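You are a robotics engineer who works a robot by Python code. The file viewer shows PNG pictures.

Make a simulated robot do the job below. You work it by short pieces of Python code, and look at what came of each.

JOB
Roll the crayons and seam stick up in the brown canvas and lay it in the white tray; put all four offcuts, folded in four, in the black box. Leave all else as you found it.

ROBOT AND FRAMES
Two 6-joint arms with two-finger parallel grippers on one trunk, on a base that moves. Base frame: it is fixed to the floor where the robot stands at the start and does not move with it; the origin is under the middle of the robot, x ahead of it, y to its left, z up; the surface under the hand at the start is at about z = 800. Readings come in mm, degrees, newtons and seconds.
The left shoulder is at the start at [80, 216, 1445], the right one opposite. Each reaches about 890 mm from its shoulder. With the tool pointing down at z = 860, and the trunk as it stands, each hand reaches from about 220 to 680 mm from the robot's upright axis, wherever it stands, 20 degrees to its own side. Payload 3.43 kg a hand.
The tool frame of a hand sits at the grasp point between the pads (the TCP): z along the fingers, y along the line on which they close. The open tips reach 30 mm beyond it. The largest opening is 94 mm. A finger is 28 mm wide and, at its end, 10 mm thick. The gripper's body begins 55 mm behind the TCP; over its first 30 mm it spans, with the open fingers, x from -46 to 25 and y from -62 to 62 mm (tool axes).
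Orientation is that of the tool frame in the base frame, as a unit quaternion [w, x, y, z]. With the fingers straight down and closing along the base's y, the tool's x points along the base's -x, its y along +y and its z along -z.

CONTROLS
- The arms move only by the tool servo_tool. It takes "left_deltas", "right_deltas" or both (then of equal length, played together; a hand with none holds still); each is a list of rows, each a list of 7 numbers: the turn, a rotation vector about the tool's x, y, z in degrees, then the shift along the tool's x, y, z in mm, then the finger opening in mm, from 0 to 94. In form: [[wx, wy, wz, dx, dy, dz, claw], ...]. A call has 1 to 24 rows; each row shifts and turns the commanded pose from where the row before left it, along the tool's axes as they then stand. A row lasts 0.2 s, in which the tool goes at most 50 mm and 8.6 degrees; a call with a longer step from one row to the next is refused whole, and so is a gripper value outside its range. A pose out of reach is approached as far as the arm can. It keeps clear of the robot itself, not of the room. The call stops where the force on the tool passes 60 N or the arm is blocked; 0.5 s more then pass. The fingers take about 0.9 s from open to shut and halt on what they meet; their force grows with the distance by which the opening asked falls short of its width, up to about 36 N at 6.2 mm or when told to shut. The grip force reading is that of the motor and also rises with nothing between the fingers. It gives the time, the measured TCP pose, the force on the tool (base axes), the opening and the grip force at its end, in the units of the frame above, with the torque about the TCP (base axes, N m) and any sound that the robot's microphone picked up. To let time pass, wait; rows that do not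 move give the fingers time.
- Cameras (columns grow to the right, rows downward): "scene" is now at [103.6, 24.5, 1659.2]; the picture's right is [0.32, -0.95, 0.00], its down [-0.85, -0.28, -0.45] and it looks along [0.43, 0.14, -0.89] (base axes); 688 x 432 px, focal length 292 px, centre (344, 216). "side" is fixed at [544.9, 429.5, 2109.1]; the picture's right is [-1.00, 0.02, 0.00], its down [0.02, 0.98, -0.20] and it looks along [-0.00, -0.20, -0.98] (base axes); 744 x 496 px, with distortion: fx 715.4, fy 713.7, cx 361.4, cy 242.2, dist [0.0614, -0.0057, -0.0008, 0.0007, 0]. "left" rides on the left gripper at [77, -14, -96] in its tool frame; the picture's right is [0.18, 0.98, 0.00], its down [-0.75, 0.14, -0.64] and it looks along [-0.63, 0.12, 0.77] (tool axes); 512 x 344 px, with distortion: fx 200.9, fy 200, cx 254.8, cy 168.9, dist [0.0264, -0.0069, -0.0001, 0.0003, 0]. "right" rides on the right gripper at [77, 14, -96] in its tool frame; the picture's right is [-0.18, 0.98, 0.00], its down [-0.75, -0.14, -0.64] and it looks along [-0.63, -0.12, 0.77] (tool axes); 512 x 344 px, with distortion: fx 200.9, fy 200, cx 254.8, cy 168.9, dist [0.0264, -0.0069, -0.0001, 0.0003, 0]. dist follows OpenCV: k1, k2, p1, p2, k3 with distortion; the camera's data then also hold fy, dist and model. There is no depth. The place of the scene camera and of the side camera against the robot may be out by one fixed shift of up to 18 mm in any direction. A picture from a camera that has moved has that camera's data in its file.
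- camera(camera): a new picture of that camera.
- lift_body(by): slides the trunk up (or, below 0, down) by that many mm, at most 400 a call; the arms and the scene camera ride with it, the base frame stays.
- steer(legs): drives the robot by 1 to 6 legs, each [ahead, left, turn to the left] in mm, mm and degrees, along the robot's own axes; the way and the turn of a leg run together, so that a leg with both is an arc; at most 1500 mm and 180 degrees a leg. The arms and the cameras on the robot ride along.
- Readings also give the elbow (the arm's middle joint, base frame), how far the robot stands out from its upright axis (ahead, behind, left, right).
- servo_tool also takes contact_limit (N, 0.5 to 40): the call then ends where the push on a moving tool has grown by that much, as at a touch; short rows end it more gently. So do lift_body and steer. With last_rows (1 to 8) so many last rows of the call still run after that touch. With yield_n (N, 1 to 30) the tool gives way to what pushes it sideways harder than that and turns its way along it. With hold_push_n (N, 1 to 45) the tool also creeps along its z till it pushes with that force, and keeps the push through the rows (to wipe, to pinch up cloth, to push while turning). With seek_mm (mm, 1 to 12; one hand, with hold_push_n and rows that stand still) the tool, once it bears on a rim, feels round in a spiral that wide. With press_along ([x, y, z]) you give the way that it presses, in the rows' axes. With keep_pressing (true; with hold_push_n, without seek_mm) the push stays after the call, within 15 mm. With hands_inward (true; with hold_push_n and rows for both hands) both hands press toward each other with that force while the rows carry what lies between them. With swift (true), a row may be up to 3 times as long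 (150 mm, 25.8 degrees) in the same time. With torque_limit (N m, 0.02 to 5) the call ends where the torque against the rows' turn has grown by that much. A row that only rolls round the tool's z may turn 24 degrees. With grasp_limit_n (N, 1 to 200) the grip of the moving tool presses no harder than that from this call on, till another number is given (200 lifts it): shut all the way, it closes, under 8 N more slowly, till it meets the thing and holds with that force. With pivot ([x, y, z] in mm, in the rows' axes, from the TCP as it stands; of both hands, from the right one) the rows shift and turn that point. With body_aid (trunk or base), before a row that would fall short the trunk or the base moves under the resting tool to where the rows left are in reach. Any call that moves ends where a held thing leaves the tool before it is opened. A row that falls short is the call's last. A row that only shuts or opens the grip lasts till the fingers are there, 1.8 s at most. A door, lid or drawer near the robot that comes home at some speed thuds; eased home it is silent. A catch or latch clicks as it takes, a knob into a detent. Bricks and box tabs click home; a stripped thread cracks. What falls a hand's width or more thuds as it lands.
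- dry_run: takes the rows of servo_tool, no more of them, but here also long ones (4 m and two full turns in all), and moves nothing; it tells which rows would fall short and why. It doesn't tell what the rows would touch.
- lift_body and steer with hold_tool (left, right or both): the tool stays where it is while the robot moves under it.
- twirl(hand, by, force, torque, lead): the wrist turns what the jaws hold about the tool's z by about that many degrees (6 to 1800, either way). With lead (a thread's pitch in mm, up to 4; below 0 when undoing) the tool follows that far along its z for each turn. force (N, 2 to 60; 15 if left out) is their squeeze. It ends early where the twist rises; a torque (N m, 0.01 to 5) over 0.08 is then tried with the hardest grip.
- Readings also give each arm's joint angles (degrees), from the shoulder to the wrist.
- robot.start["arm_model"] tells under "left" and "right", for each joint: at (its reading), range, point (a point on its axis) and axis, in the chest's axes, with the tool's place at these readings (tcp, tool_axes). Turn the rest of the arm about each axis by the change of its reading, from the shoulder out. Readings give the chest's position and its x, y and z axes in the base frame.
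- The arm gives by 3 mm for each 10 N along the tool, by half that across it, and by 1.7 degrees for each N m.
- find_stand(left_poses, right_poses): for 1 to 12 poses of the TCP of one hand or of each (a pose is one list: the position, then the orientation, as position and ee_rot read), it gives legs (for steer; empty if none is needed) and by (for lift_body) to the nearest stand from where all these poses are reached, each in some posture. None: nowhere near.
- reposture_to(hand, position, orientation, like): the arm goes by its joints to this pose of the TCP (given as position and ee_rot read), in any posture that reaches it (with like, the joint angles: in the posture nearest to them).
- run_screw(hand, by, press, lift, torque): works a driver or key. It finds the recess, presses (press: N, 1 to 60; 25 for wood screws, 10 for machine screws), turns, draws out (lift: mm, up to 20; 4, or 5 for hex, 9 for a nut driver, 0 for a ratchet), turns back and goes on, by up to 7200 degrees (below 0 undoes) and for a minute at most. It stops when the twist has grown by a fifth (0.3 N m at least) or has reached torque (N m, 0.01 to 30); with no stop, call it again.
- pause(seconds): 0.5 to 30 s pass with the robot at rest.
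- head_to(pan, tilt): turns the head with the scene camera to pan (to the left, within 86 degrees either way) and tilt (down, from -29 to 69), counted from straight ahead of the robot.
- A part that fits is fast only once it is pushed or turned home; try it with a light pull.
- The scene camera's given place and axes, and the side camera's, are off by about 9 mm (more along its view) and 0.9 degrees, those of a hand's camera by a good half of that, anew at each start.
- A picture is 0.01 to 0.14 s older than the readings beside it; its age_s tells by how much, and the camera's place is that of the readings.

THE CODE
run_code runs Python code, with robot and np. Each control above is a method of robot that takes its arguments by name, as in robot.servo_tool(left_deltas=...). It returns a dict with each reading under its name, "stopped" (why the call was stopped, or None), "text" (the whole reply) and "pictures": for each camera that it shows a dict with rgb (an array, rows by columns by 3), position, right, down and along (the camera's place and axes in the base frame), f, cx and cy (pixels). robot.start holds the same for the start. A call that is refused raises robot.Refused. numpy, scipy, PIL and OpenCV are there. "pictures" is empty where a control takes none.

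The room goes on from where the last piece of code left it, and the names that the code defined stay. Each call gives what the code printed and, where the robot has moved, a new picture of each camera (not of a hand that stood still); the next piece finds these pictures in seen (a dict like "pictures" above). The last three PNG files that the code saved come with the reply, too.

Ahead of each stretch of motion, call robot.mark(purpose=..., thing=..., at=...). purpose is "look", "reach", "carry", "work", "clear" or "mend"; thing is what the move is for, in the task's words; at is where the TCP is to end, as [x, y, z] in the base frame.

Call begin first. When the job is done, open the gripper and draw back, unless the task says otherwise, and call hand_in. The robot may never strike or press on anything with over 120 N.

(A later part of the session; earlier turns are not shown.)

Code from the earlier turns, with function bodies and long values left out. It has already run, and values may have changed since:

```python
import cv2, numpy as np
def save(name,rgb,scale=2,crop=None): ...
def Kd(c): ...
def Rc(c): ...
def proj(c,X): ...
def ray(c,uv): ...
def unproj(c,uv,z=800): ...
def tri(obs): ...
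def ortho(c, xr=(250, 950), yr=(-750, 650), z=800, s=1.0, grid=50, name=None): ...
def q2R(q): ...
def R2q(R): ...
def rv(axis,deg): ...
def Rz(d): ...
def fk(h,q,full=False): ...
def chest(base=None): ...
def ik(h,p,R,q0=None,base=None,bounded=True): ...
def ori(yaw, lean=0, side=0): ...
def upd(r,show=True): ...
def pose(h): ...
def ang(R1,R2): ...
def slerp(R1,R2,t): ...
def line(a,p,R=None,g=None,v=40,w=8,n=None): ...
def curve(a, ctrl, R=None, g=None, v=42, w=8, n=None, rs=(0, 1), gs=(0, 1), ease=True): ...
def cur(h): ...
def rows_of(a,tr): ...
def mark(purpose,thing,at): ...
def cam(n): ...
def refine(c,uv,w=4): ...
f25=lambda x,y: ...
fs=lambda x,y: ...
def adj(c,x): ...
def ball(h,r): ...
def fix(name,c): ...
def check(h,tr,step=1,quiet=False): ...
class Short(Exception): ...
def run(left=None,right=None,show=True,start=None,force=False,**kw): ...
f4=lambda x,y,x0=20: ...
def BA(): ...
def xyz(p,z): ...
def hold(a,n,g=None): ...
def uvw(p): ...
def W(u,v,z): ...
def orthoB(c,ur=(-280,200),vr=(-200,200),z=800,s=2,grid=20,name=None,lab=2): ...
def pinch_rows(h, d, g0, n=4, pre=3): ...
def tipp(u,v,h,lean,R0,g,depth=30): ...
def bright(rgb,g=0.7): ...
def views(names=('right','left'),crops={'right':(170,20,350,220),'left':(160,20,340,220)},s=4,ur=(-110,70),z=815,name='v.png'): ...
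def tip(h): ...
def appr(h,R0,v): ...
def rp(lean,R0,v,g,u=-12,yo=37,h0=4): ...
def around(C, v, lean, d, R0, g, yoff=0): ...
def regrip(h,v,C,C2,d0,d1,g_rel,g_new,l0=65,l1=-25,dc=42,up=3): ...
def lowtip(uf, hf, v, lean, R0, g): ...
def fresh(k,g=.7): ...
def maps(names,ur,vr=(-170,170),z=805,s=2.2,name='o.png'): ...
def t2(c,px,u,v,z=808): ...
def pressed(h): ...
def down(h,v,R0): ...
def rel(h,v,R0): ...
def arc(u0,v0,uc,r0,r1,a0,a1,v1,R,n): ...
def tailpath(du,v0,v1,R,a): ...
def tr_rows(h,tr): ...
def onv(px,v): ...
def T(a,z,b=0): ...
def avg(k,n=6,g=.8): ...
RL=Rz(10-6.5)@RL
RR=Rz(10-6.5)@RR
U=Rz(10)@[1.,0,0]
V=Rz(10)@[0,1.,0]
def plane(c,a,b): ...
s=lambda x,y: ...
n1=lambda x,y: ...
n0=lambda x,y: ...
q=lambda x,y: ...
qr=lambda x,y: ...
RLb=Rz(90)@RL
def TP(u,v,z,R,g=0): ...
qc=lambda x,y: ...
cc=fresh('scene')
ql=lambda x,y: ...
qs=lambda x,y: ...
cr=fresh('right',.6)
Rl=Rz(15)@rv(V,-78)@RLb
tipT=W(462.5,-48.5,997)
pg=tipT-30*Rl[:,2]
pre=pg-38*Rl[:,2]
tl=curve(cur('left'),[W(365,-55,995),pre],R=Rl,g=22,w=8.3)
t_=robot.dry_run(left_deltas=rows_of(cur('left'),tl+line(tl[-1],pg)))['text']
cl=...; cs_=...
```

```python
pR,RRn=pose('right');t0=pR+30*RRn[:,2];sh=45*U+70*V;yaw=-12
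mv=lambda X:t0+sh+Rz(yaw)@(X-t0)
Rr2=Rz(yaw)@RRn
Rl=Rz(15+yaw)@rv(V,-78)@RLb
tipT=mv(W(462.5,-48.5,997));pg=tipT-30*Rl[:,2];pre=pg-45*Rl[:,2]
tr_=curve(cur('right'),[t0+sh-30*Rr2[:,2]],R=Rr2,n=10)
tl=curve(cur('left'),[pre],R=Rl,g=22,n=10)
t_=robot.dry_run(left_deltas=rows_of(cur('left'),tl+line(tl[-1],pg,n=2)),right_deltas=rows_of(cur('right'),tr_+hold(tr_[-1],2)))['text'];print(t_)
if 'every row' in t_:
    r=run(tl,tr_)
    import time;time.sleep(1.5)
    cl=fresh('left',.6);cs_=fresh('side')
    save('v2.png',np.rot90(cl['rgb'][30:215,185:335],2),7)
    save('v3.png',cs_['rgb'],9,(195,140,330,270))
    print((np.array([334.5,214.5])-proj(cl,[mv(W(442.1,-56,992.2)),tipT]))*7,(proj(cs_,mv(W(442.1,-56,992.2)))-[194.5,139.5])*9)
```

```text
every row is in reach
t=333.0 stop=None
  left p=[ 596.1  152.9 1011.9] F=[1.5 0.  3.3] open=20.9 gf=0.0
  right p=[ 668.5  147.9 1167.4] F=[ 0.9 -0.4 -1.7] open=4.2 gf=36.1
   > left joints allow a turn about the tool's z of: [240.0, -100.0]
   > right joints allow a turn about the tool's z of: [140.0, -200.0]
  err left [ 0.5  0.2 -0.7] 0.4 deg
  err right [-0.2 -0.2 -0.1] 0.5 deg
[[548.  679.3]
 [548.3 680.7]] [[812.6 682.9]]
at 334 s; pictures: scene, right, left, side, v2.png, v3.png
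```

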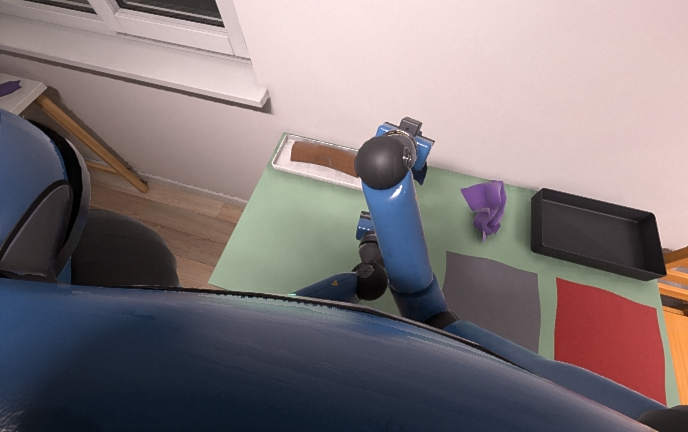

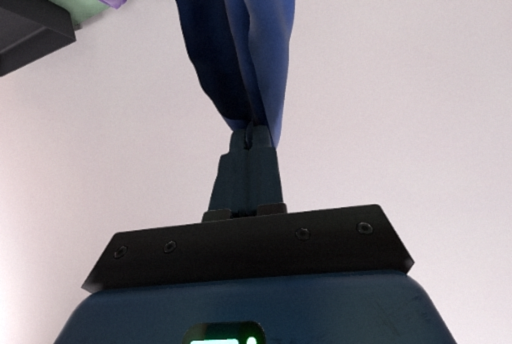

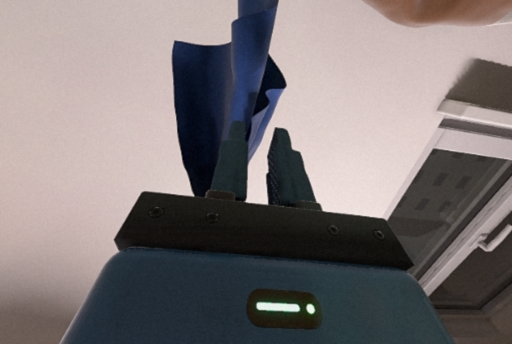

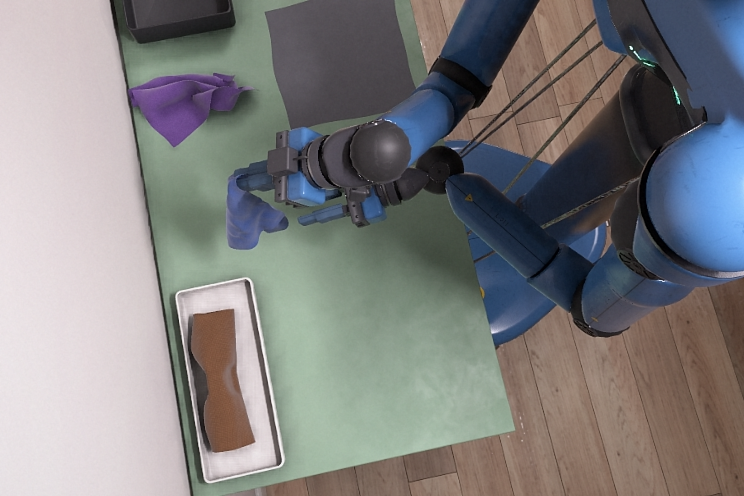

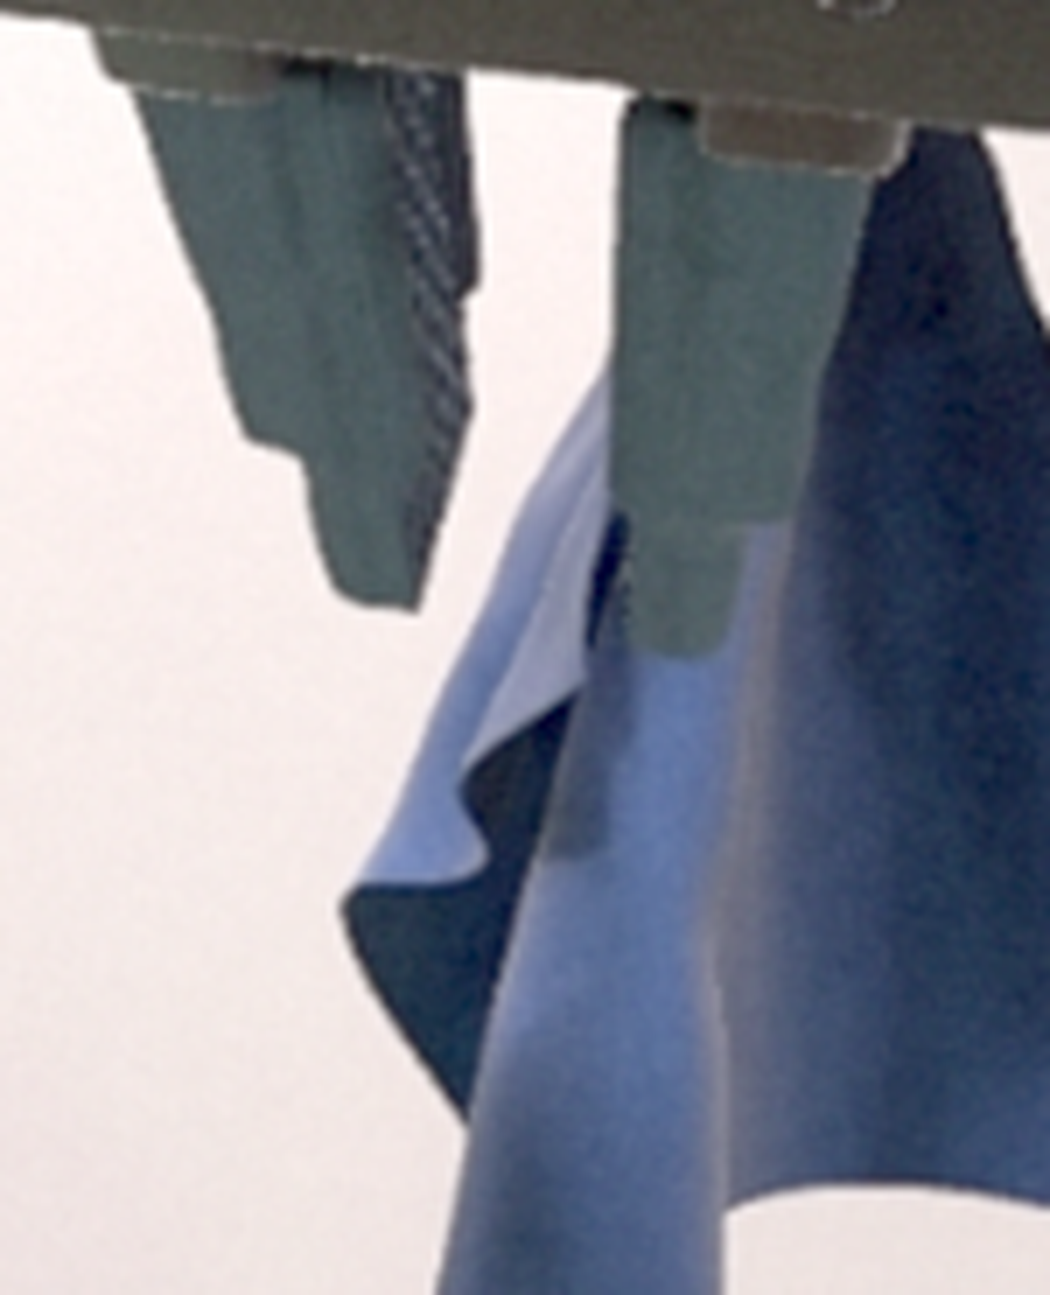

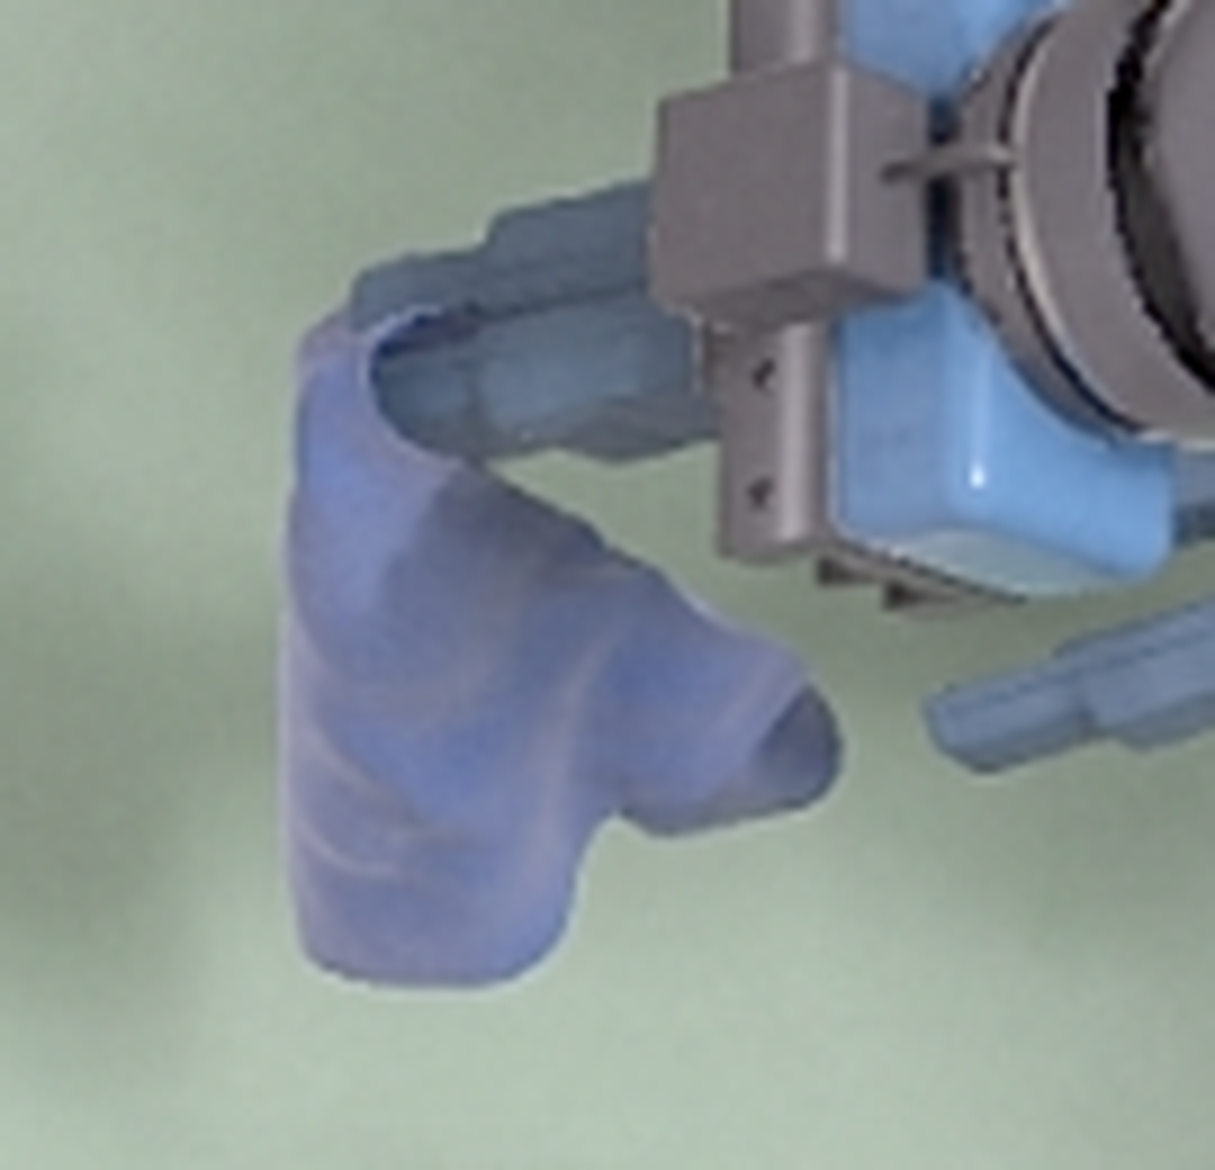

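```python
right_dir=-Rz(3)@V
tl=line(cur('left'),pg+3.5*right_dir-15*Rl[:,2],n=2)+line((pg+3.5*right_dir-15*Rl[:,2],Rl,22),pg+3.0*right_dir+1*Rl[:,2],n=2)
r=run(tl,show=False)
cl=fresh('left',.6);save('v3.png',np.rot90(cl['rgb'][30:215,185:335],2),6)
r=run(hold(cur('left'),5,0),grasp_limit_n=200)
cl=fresh('left',.6);cs_=fresh('side')
save('v2.png',np.rot90(cl['rgb'][30:215,185:335],2),6)
save('o.png',cs_['rgb'],9,(195,140,330,270))
```

```text
t=341.5 stop=None
  left p=[ 639.8  160.1 1003.3] F=[-0.3 -0.6  2.6] open=1.9 gf=0.3
  right p=[ 668.6  147.9 1167.4] F=[ 1.4 -0.2 -1.6] open=4.2 gf=35.9
   > left joints allow a turn about the tool's z of: [240.0, -100.0]
  err left [-0.1 -0.2  0.6] 0.1 deg
at 342 s; pictures: scene, left, side, v3.png, v2.png, o.png
```

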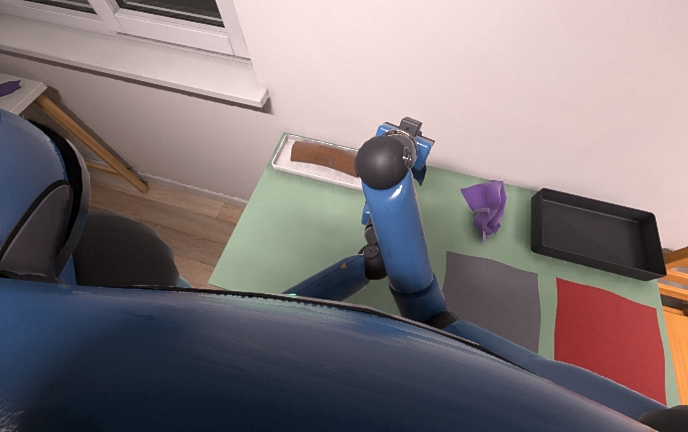

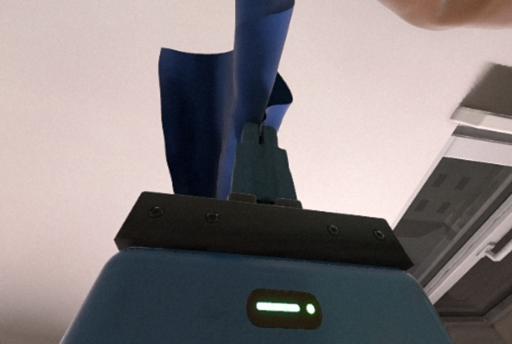

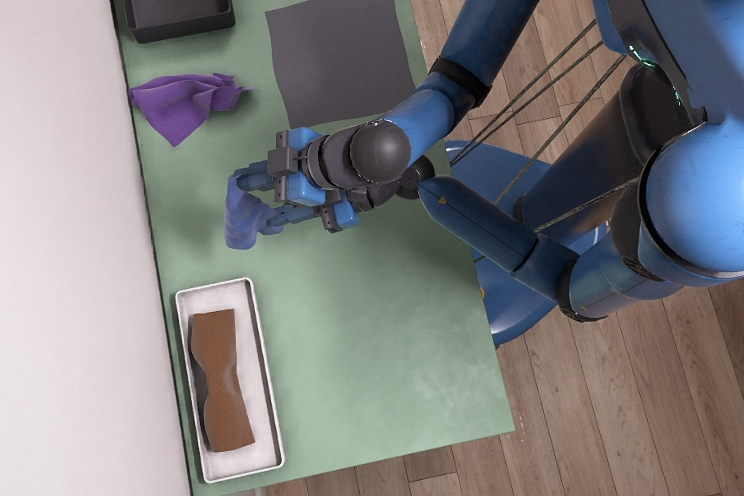

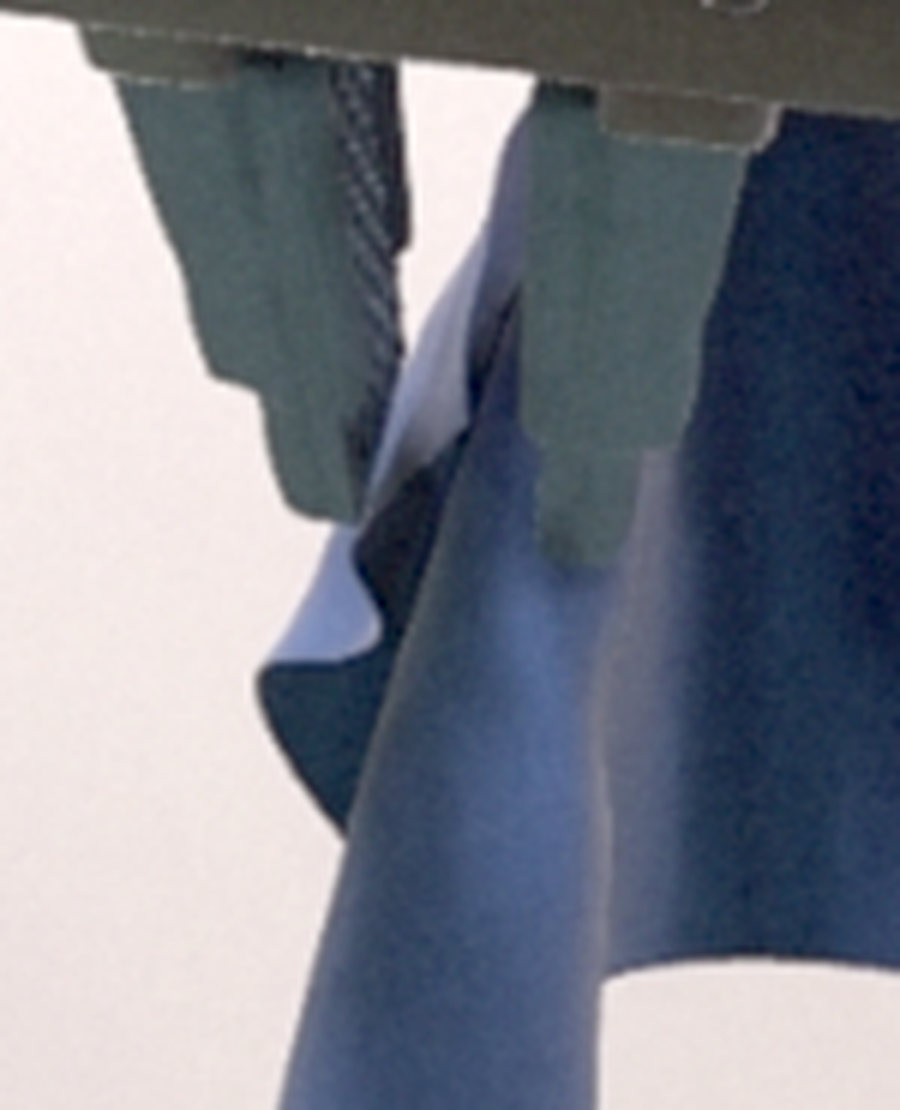

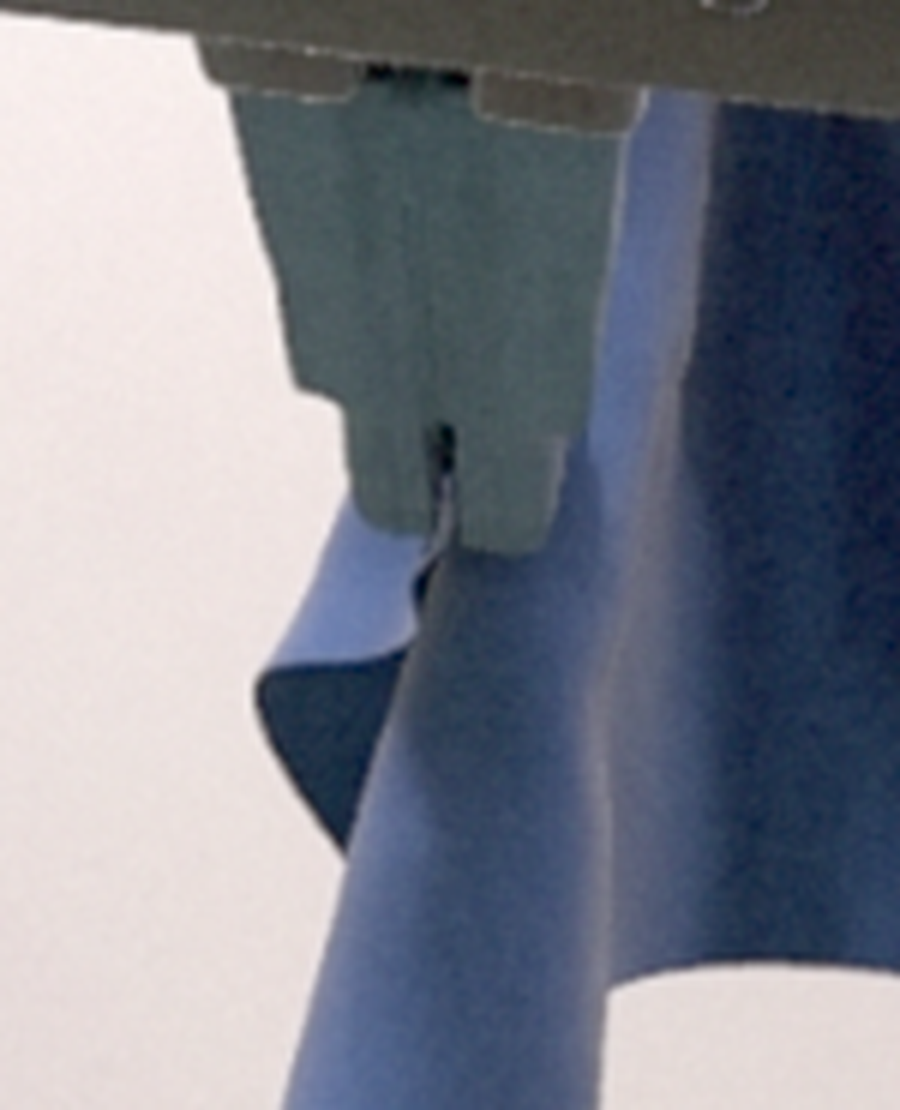

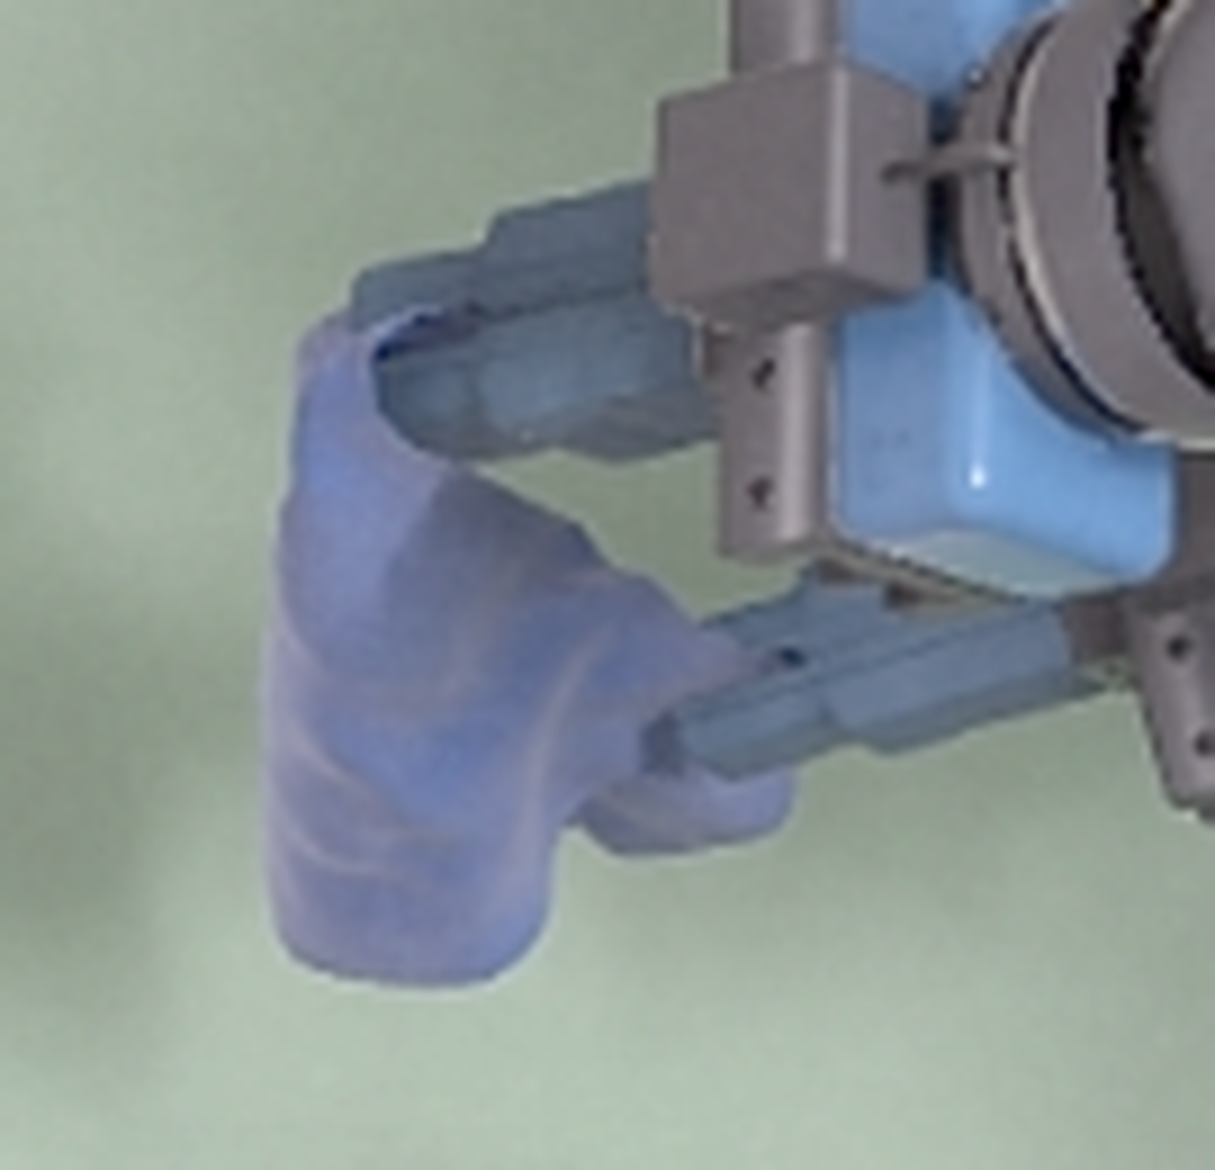

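```python
mark('work','blue offcut (spread)',W(400,30,1100))
def tips(h): p,R=pose(h);return p+30*R[:,2],R
(tL,RLn),(tR,RRn)=tips('left'),tips('right')
print(uvw(tL),uvw(tR))
R40L=rv(V,-45)@RL;R40R=rv(V,-45)@RR
m0=(tL+tR)/2;d0=tL-tR;m1=W(440,30,1075);d1=185*V
tl=[];tr_=[];n=14
for t in np.arange(1,n+1)/n:
    s_=0.5*t+0.5*(1-np.cos(np.pi*t))/2
    e=d0/np.linalg.norm(d0)*(1-s_)+d1/np.linalg.norm(d1)*s_;e/=np.linalg.norm(e)
    d=e*(np.linalg.norm(d0)*(1-s_)+185*s_);m=m0+(m1-m0)*s_
    Ra,Rb=slerp(RLn,R40L,t),slerp(RRn,R40R,t)
    tl.append((m+d/2-30*Ra[:,2],Ra,0));tr_.append((m-d/2-30*Rb[:,2],Rb,0))
t_=robot.dry_run(left_deltas=rows_of(cur('left'),tl),right_deltas=rows_of(cur('right'),tr_))['text'];print(t_)
if 'every row' in t_:
    r=run(tl,tr_)
    save('v2.png',np.hstack([fresh(k,.6)['rgb'] for k in('left','right')]),1.9)
    save('v3.png',fresh('scene')['rgb'],6,(300,130,480,280))
    save('o.png',fresh('side')['rgb'],5,(220,90,420,320))
```

```text
[[513.4  24.  997.1]] [[ 534.4    0.3 1150.2]]
left hand would fall short: row 14 (row 14: joint 3 at its end (1 is at the shoulder); short by 8.0 mm and 7.0 degrees; the last pose is in reach with the trunk moved by 50.0 mm; with body_aid the robot looks for a place from which the rows are in reach)
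at 342 s; pictures: scene, side
```

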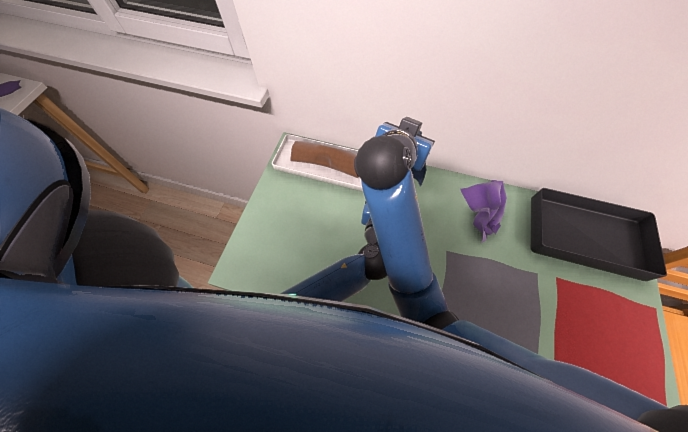

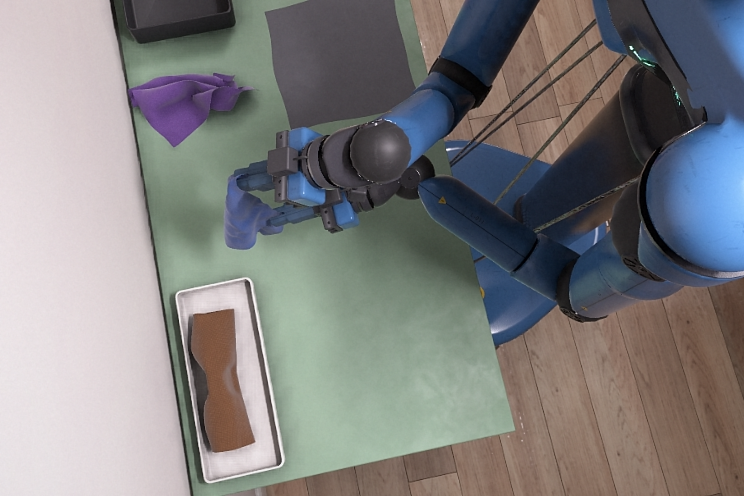

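```python
upd(robot.lift_body(by=50),False)
(tL,RLn),(tR,RRn)=tips('left'),tips('right')
R40L=rv(V,-35)@RL;R40R=rv(V,-35)@RR
m0=(tL+tR)/2;d0=tL-tR;m1=W(420,20,1065);d1=185*V
tl=[];tr_=[];n=14
for t in np.arange(1,n+1)/n:
    s_=0.5*t+0.5*(1-np.cos(np.pi*t))/2
    e=d0/np.linalg.norm(d0)*(1-s_)+d1/np.linalg.norm(d1)*s_;e/=np.linalg.norm(e)
    d=e*(np.linalg.norm(d0)*(1-s_)+185*s_);m=m0+(m1-m0)*s_
    Ra,Rb=slerp(RLn,R40L,t),slerp(RRn,R40R,t)
    tl.append((m+d/2-30*Ra[:,2],Ra,0));tr_.append((m-d/2-30*Rb[:,2],Rb,0))
t_=robot.dry_run(left_deltas=rows_of(cur('left'),tl),right_deltas=rows_of(cur('right'),tr_))['text'];print(t_)
if 'every row' in t_:
    r=run(tl,tr_)
    save('v2.png',np.hstack([fresh(k,.6)['rgb'] for k in('left','right')]),1.9)
    save('v3.png',fresh('scene')['rgb'],6,(300,130,480,280))
    save('o.png',fresh('side')['rgb'],5,(220,90,420,320))
```

```text
every row is in reach
t=346.2 stop=None
  left p=[ 544.   234.9 1089.9] F=[-0.6  0.3  0.8] open=1.9 gf=1.0
  right p=[ 575.7   53.2 1090. ] F=[-1.3  3.7 -0.8] open=4.4 gf=36.5
   > left joints allow a turn about the tool's z of: [100.0, -240.0]
   > right joints allow a turn about the tool's z of: [230.0, -100.0]
  err left [-0.1  0.2  0.3] 0.4 deg
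  err right [-0.6  0.7  0.4] 0.3 deg
at 348 s; pictures: scene, right, left, side, v2.png, v3.png, o.png
```

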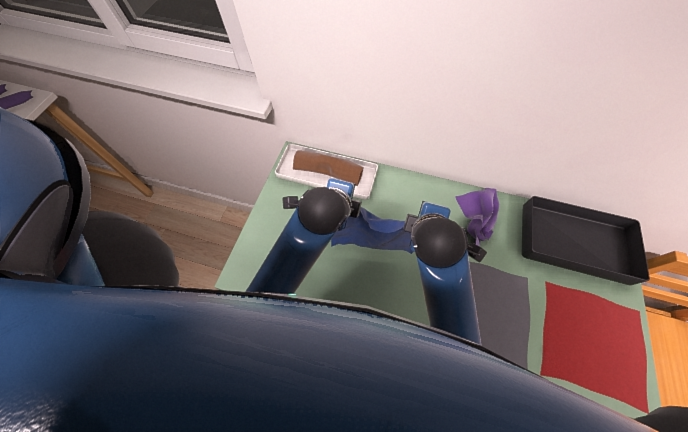

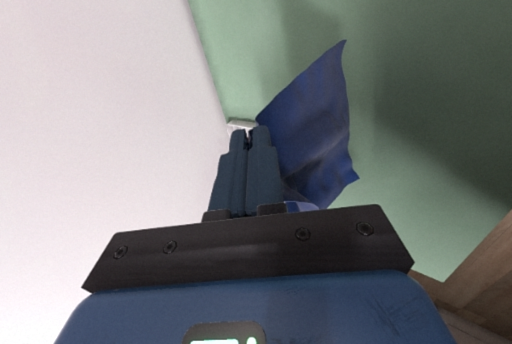

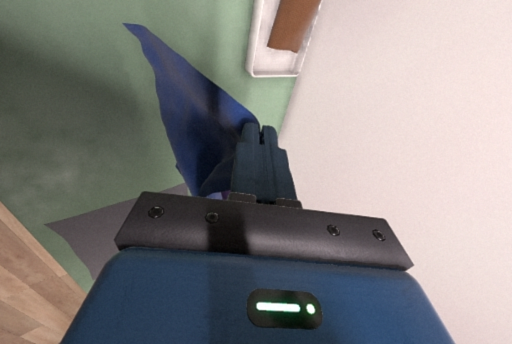

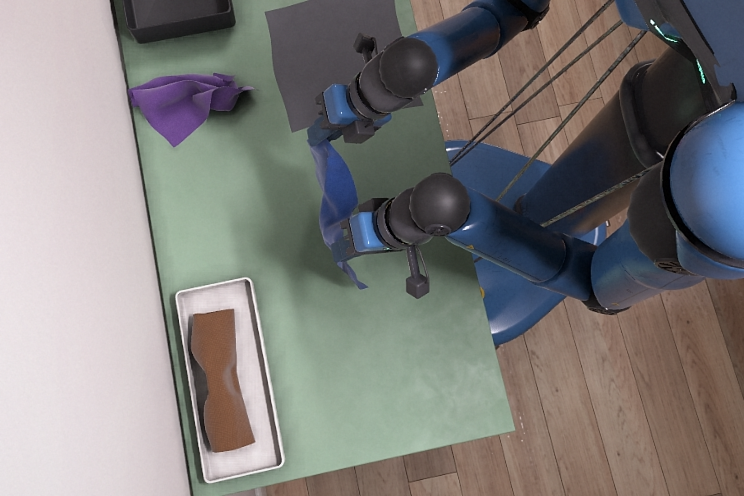

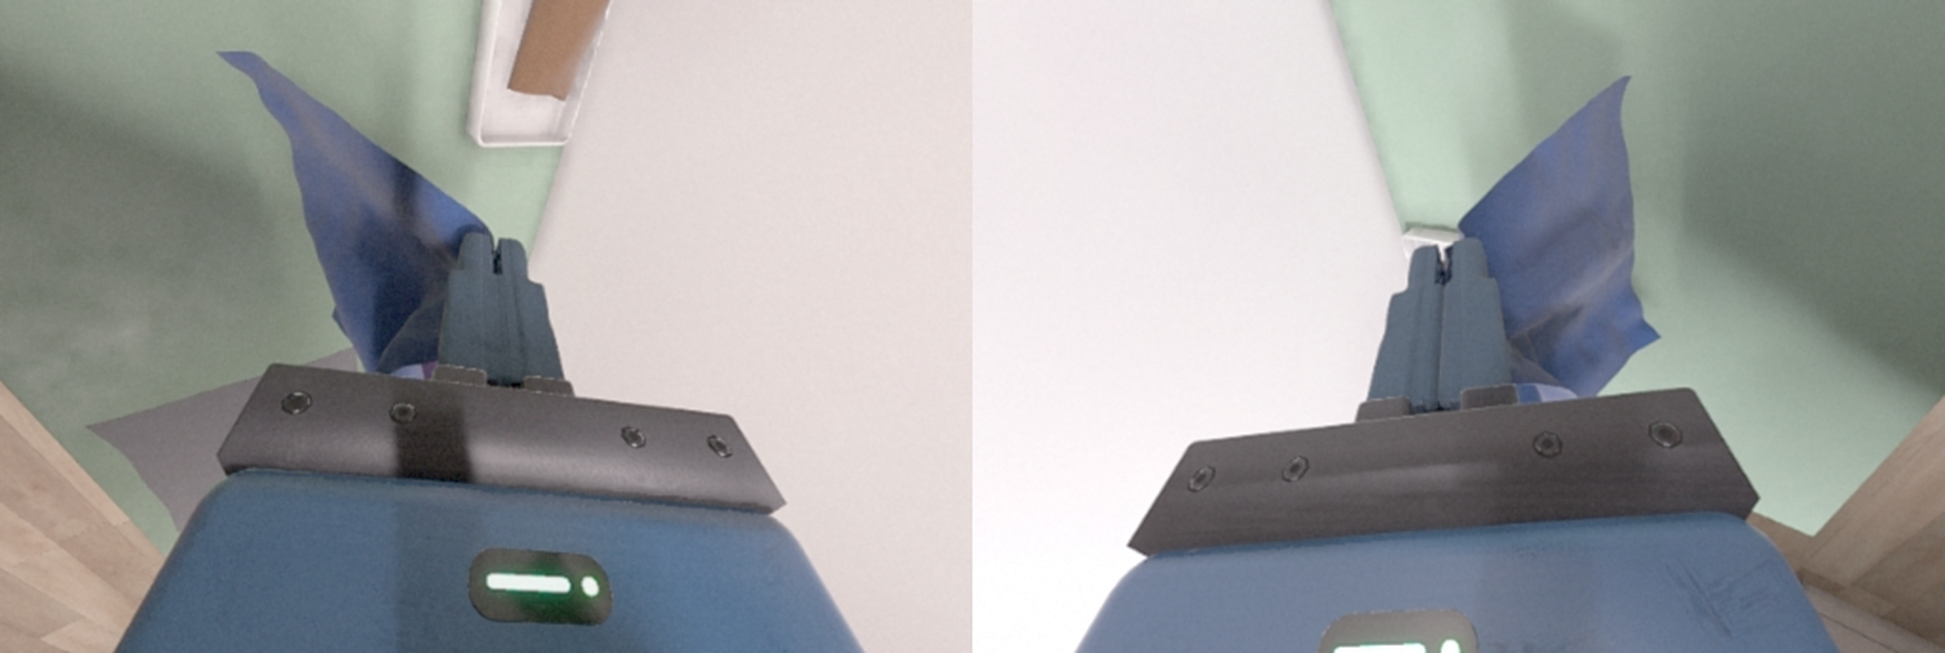

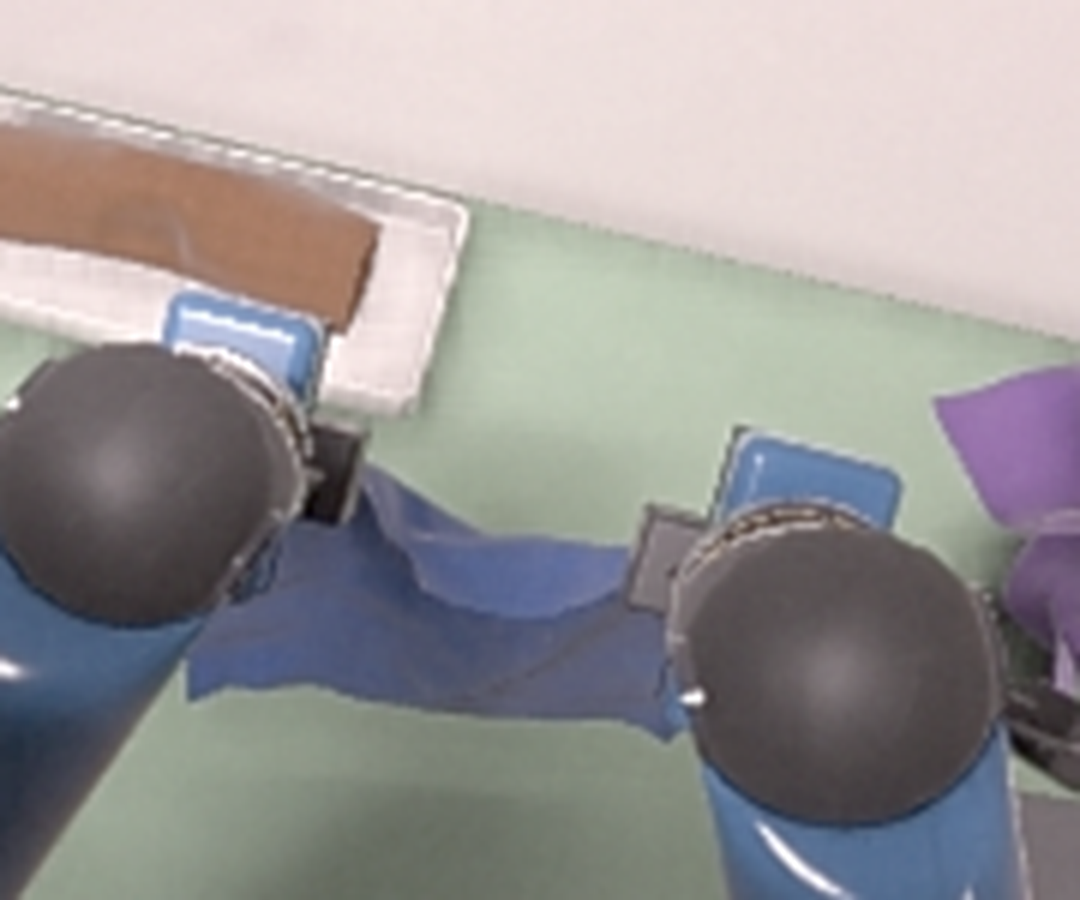

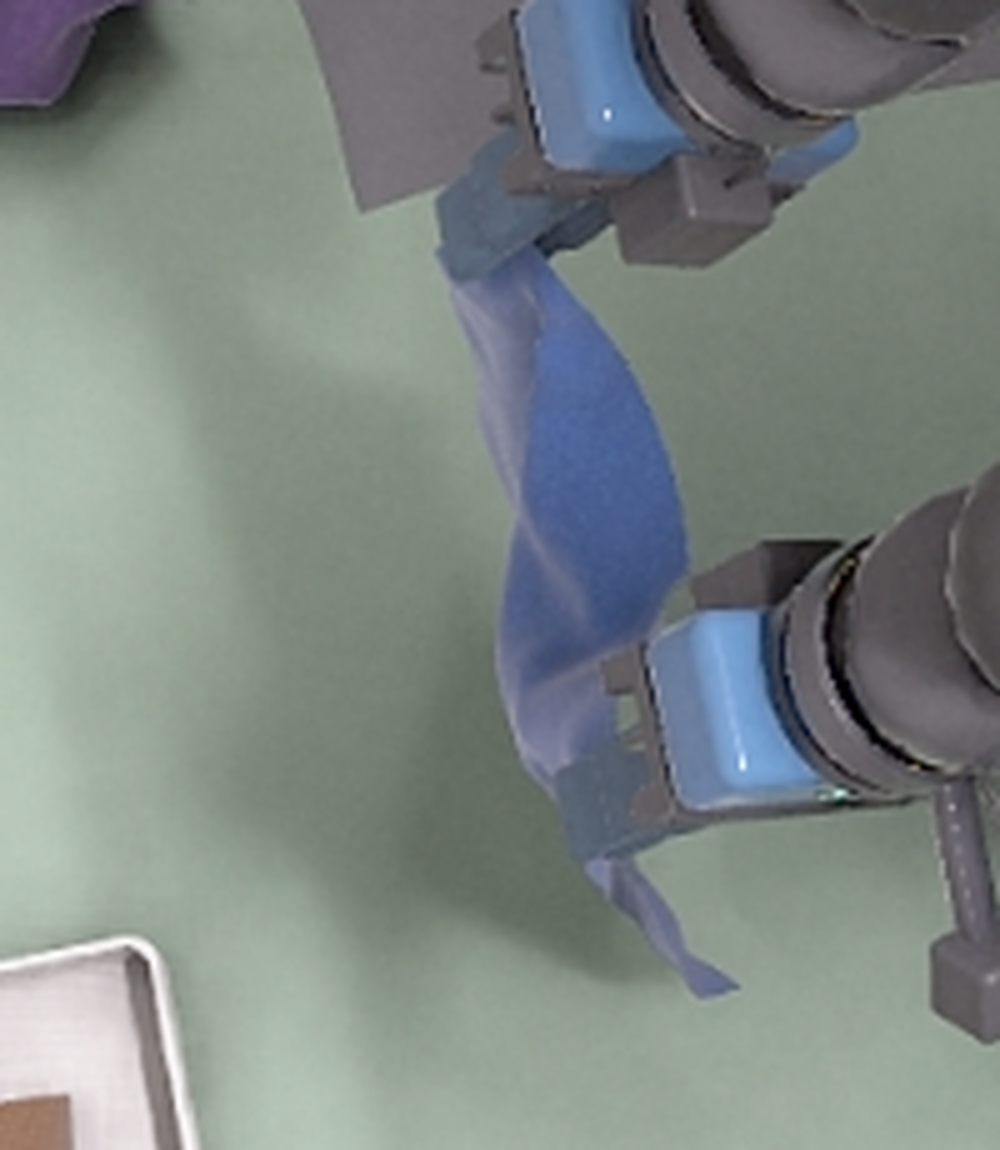

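```python
cL,cR,cS,cC=[fresh(k,.6) for k in('left','right','side','scene')]
def bluemask(c):
    a=c['rgb'].astype(int);return (a[...,2]>a[...,0]+15)&(a[...,2]>a[...,1]+15)
save('v2.png',np.hstack([cL['rgb'][0:220,100:280],cR['rgb'][0:220,220:400]]),5)
save('v3.png',cC['rgb'],12,(320,200,430,265))
```

```text
at 351 s; pictures: v2.png, v3.png
```

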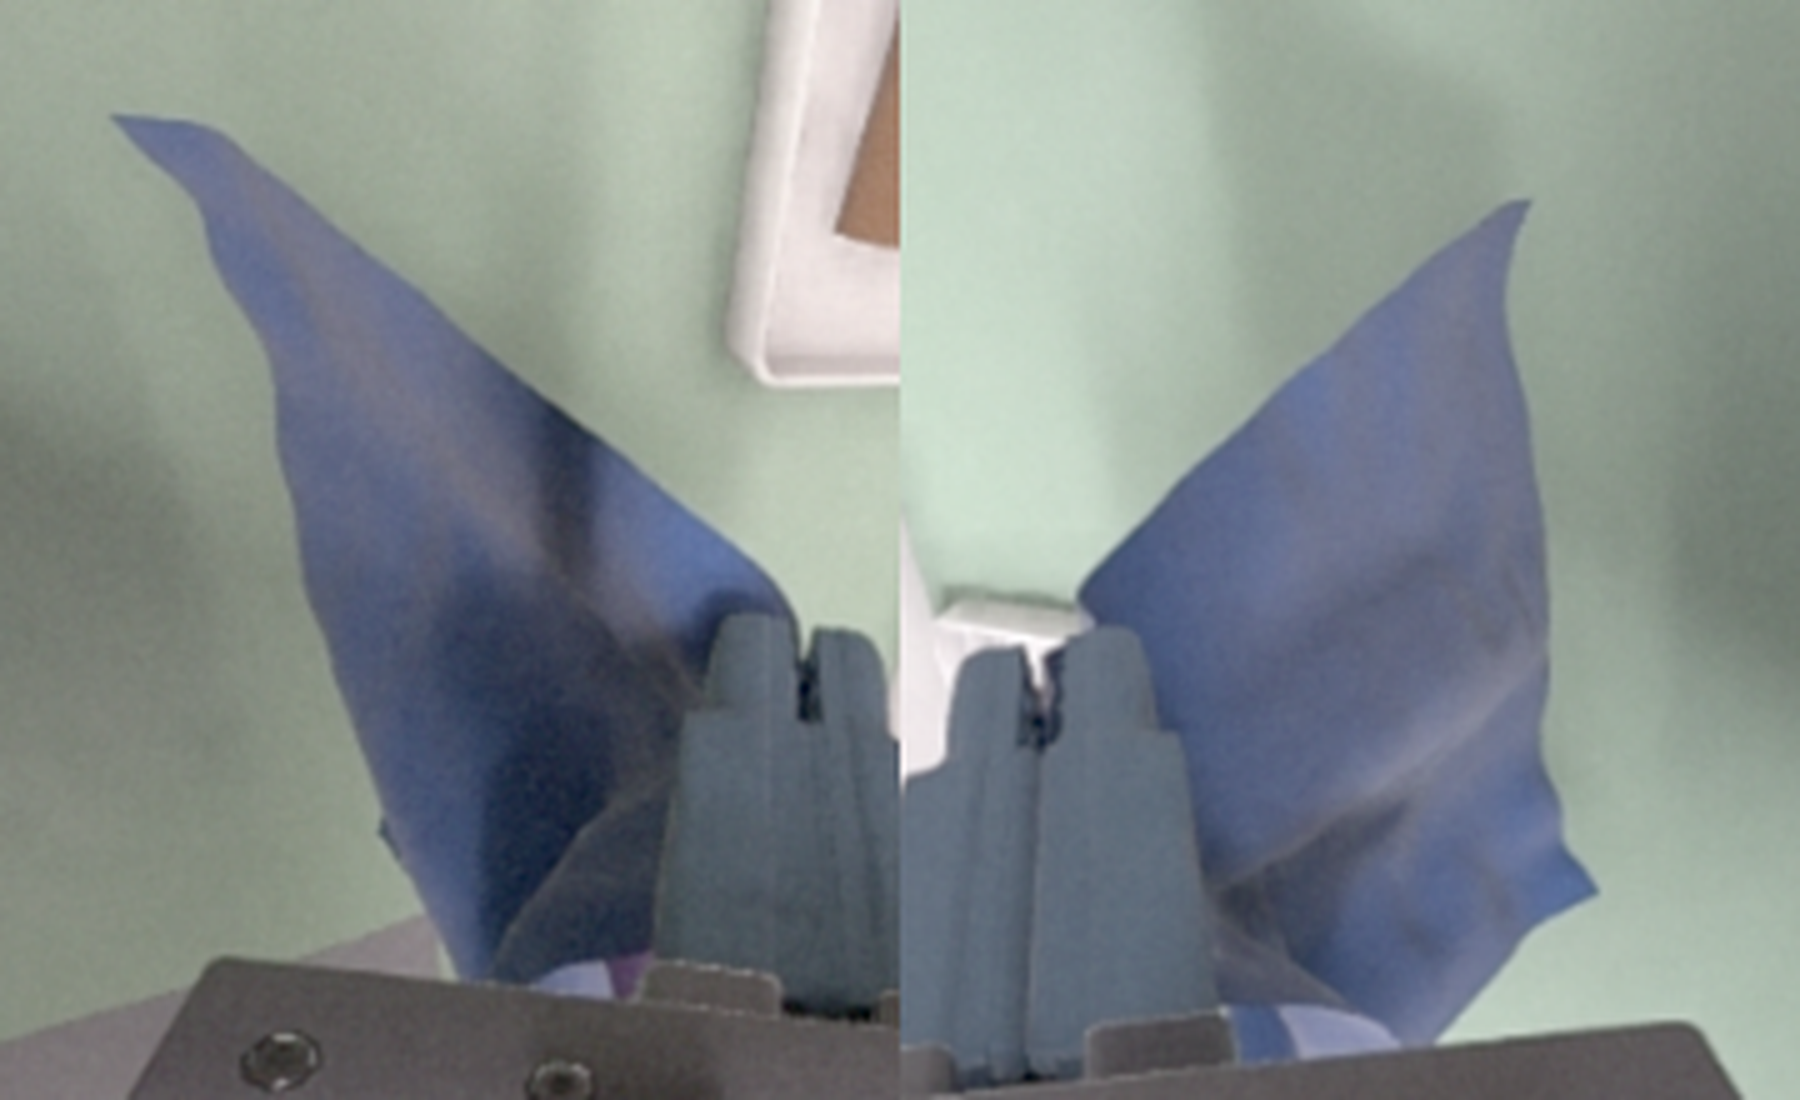

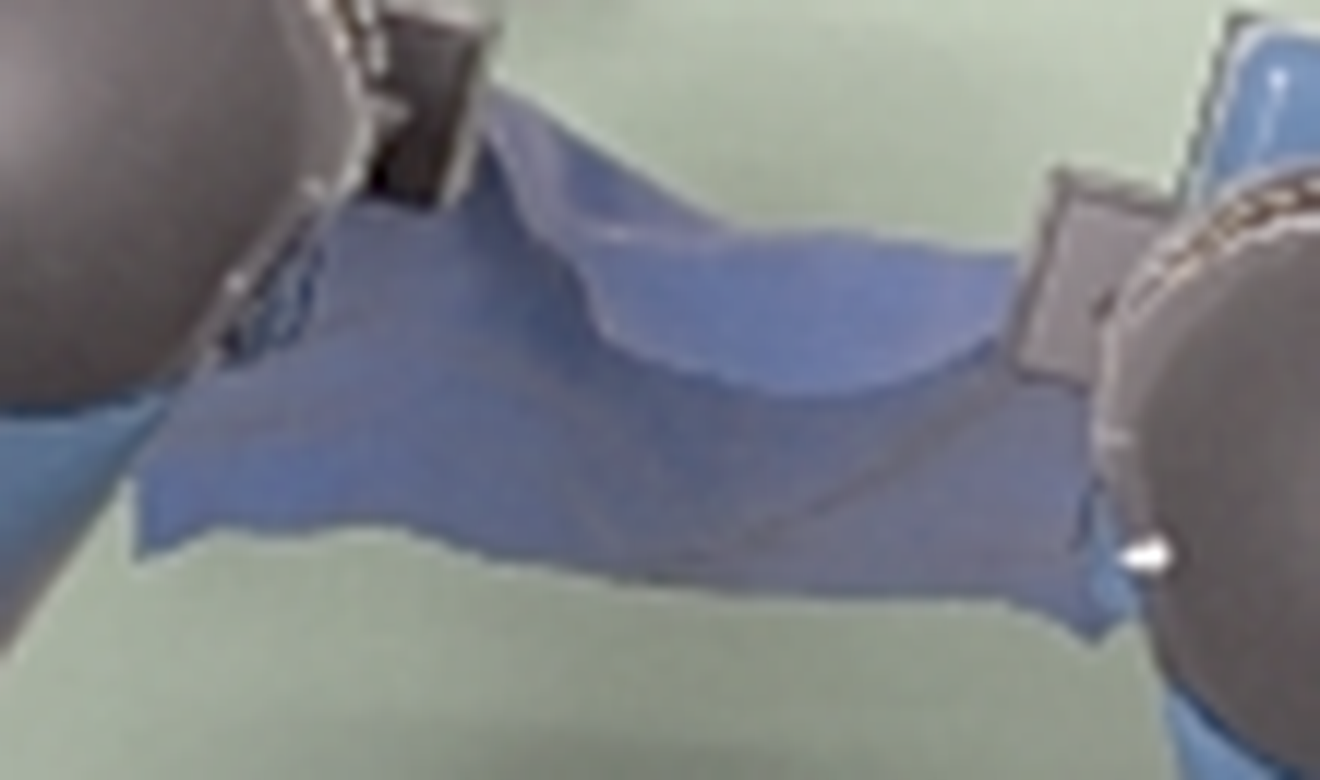

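```python
ql=lambda x,y:(100+x/5-.5,y/5-.5);qr=lambda x,y:(220+(x-900)/5-.5,y/5-.5);qc=lambda x,y:(320+x/12-.5,200+y/12-.5)
A1,e=tri([(cL,ql(108,115)),(cR,qr(1600,892)),(cC,qc(138,565))]);print(uvw(A1),e)
A2,e=tri([(cL,ql(378,832)),(cR,qr(1532,198)),(cC,qc(1095,645))]);print(uvw(A2),e)
print(np.linalg.norm(A1-A2),tip('left'),tip('right'))
```

```text
[[375.2 142.8 837.9]] [array([0.1, 1.2]), array([-0.1, -0.3]), array([-0.5, -0.1])]
[[422.5 -91.9 840. ]] [array([-0.2,  0.2]), array([-0.8, -0.2]), array([-0.2,  0.1])]
239.49344241549815 [419.8 112.6 265.3] [419.5 -71.8 265.4]
at 351 s; pictures: none, as the robot has not moved
```

```python
def pair(path,RLx=None,RRx=None,step=26,g=0):
    # path: (u, h, v centre, spacing, lean); returns tracks for both hands with tips on that path
    RLx=RL if RLx is None else RLx;RRx=RR if RRx is None else RRx
    P=np.array(path,float);L=np.r_[0,np.cumsum(np.maximum(np.linalg.norm(np.diff(P[:,:3],axis=0),axis=1),np.abs(np.diff(P[:,4]))*step/7)+1e-6)]
    n=int(np.ceil(L[-1]/step));tl=[];tr=[]
    for s_ in np.arange(1,n+1)/n*L[-1]:
        u,h,v,sp,le=[np.interp(s_,L,P[:,j]) for j in range(5)]
        tl.append(tipp(u,v+sp/2,h,le,RLx,g));tr.append(tipp(u,v-sp/2,h,le,RRx,g))
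    return tl,tr
mark('work','blue offcut (first fold)',W(540,0,925))
tl,tr_=pair([(420,265,20,185,35),(392,243,10,218,35),(392,230,5,224,35),(425,208,0,224,33),(545,100,0,224,30)],step=21)
t_=robot.dry_run(left_deltas=rows_of(cur('left'),tl),right_deltas=rows_of(cur('right'),tr_))['text'];print(t_,len(tl))
if 'every row' in t_:
    r=run(tl,tr_)
    save('v2.png',np.hstack([fresh(k,.6)['rgb'] for k in('left','right')]),1.9)
    maps(('side','scene'),(320,640),(-190,190),z=802,s=2.4)
    maps(('left','right'),(320,640),(-190,190),z=802,s=2.4,name='o2.png')
```

```text
every row is in reach 13
t=355.0 stop=None
  left p=[669.2 257.1 926.2] F=[-0.6  1.7  1.1] open=1.9 gf=0.2
  right p=[707.9  35.6 927.3] F=[-0.8  2.3 -0.6] open=4.4 gf=36.0
   > left joints allow a turn about the tool's z of: [100.0, -240.0]
   > right joints allow a turn about the tool's z of: [240.0, -100.0]
  err left [-0.3  0.8  0.2] 0.3 deg
  err right [-0.5 -0.1  1.3] 0.5 deg
at 355 s; pictures: scene, right, left, side, v2.png, o.png, o2.png
```

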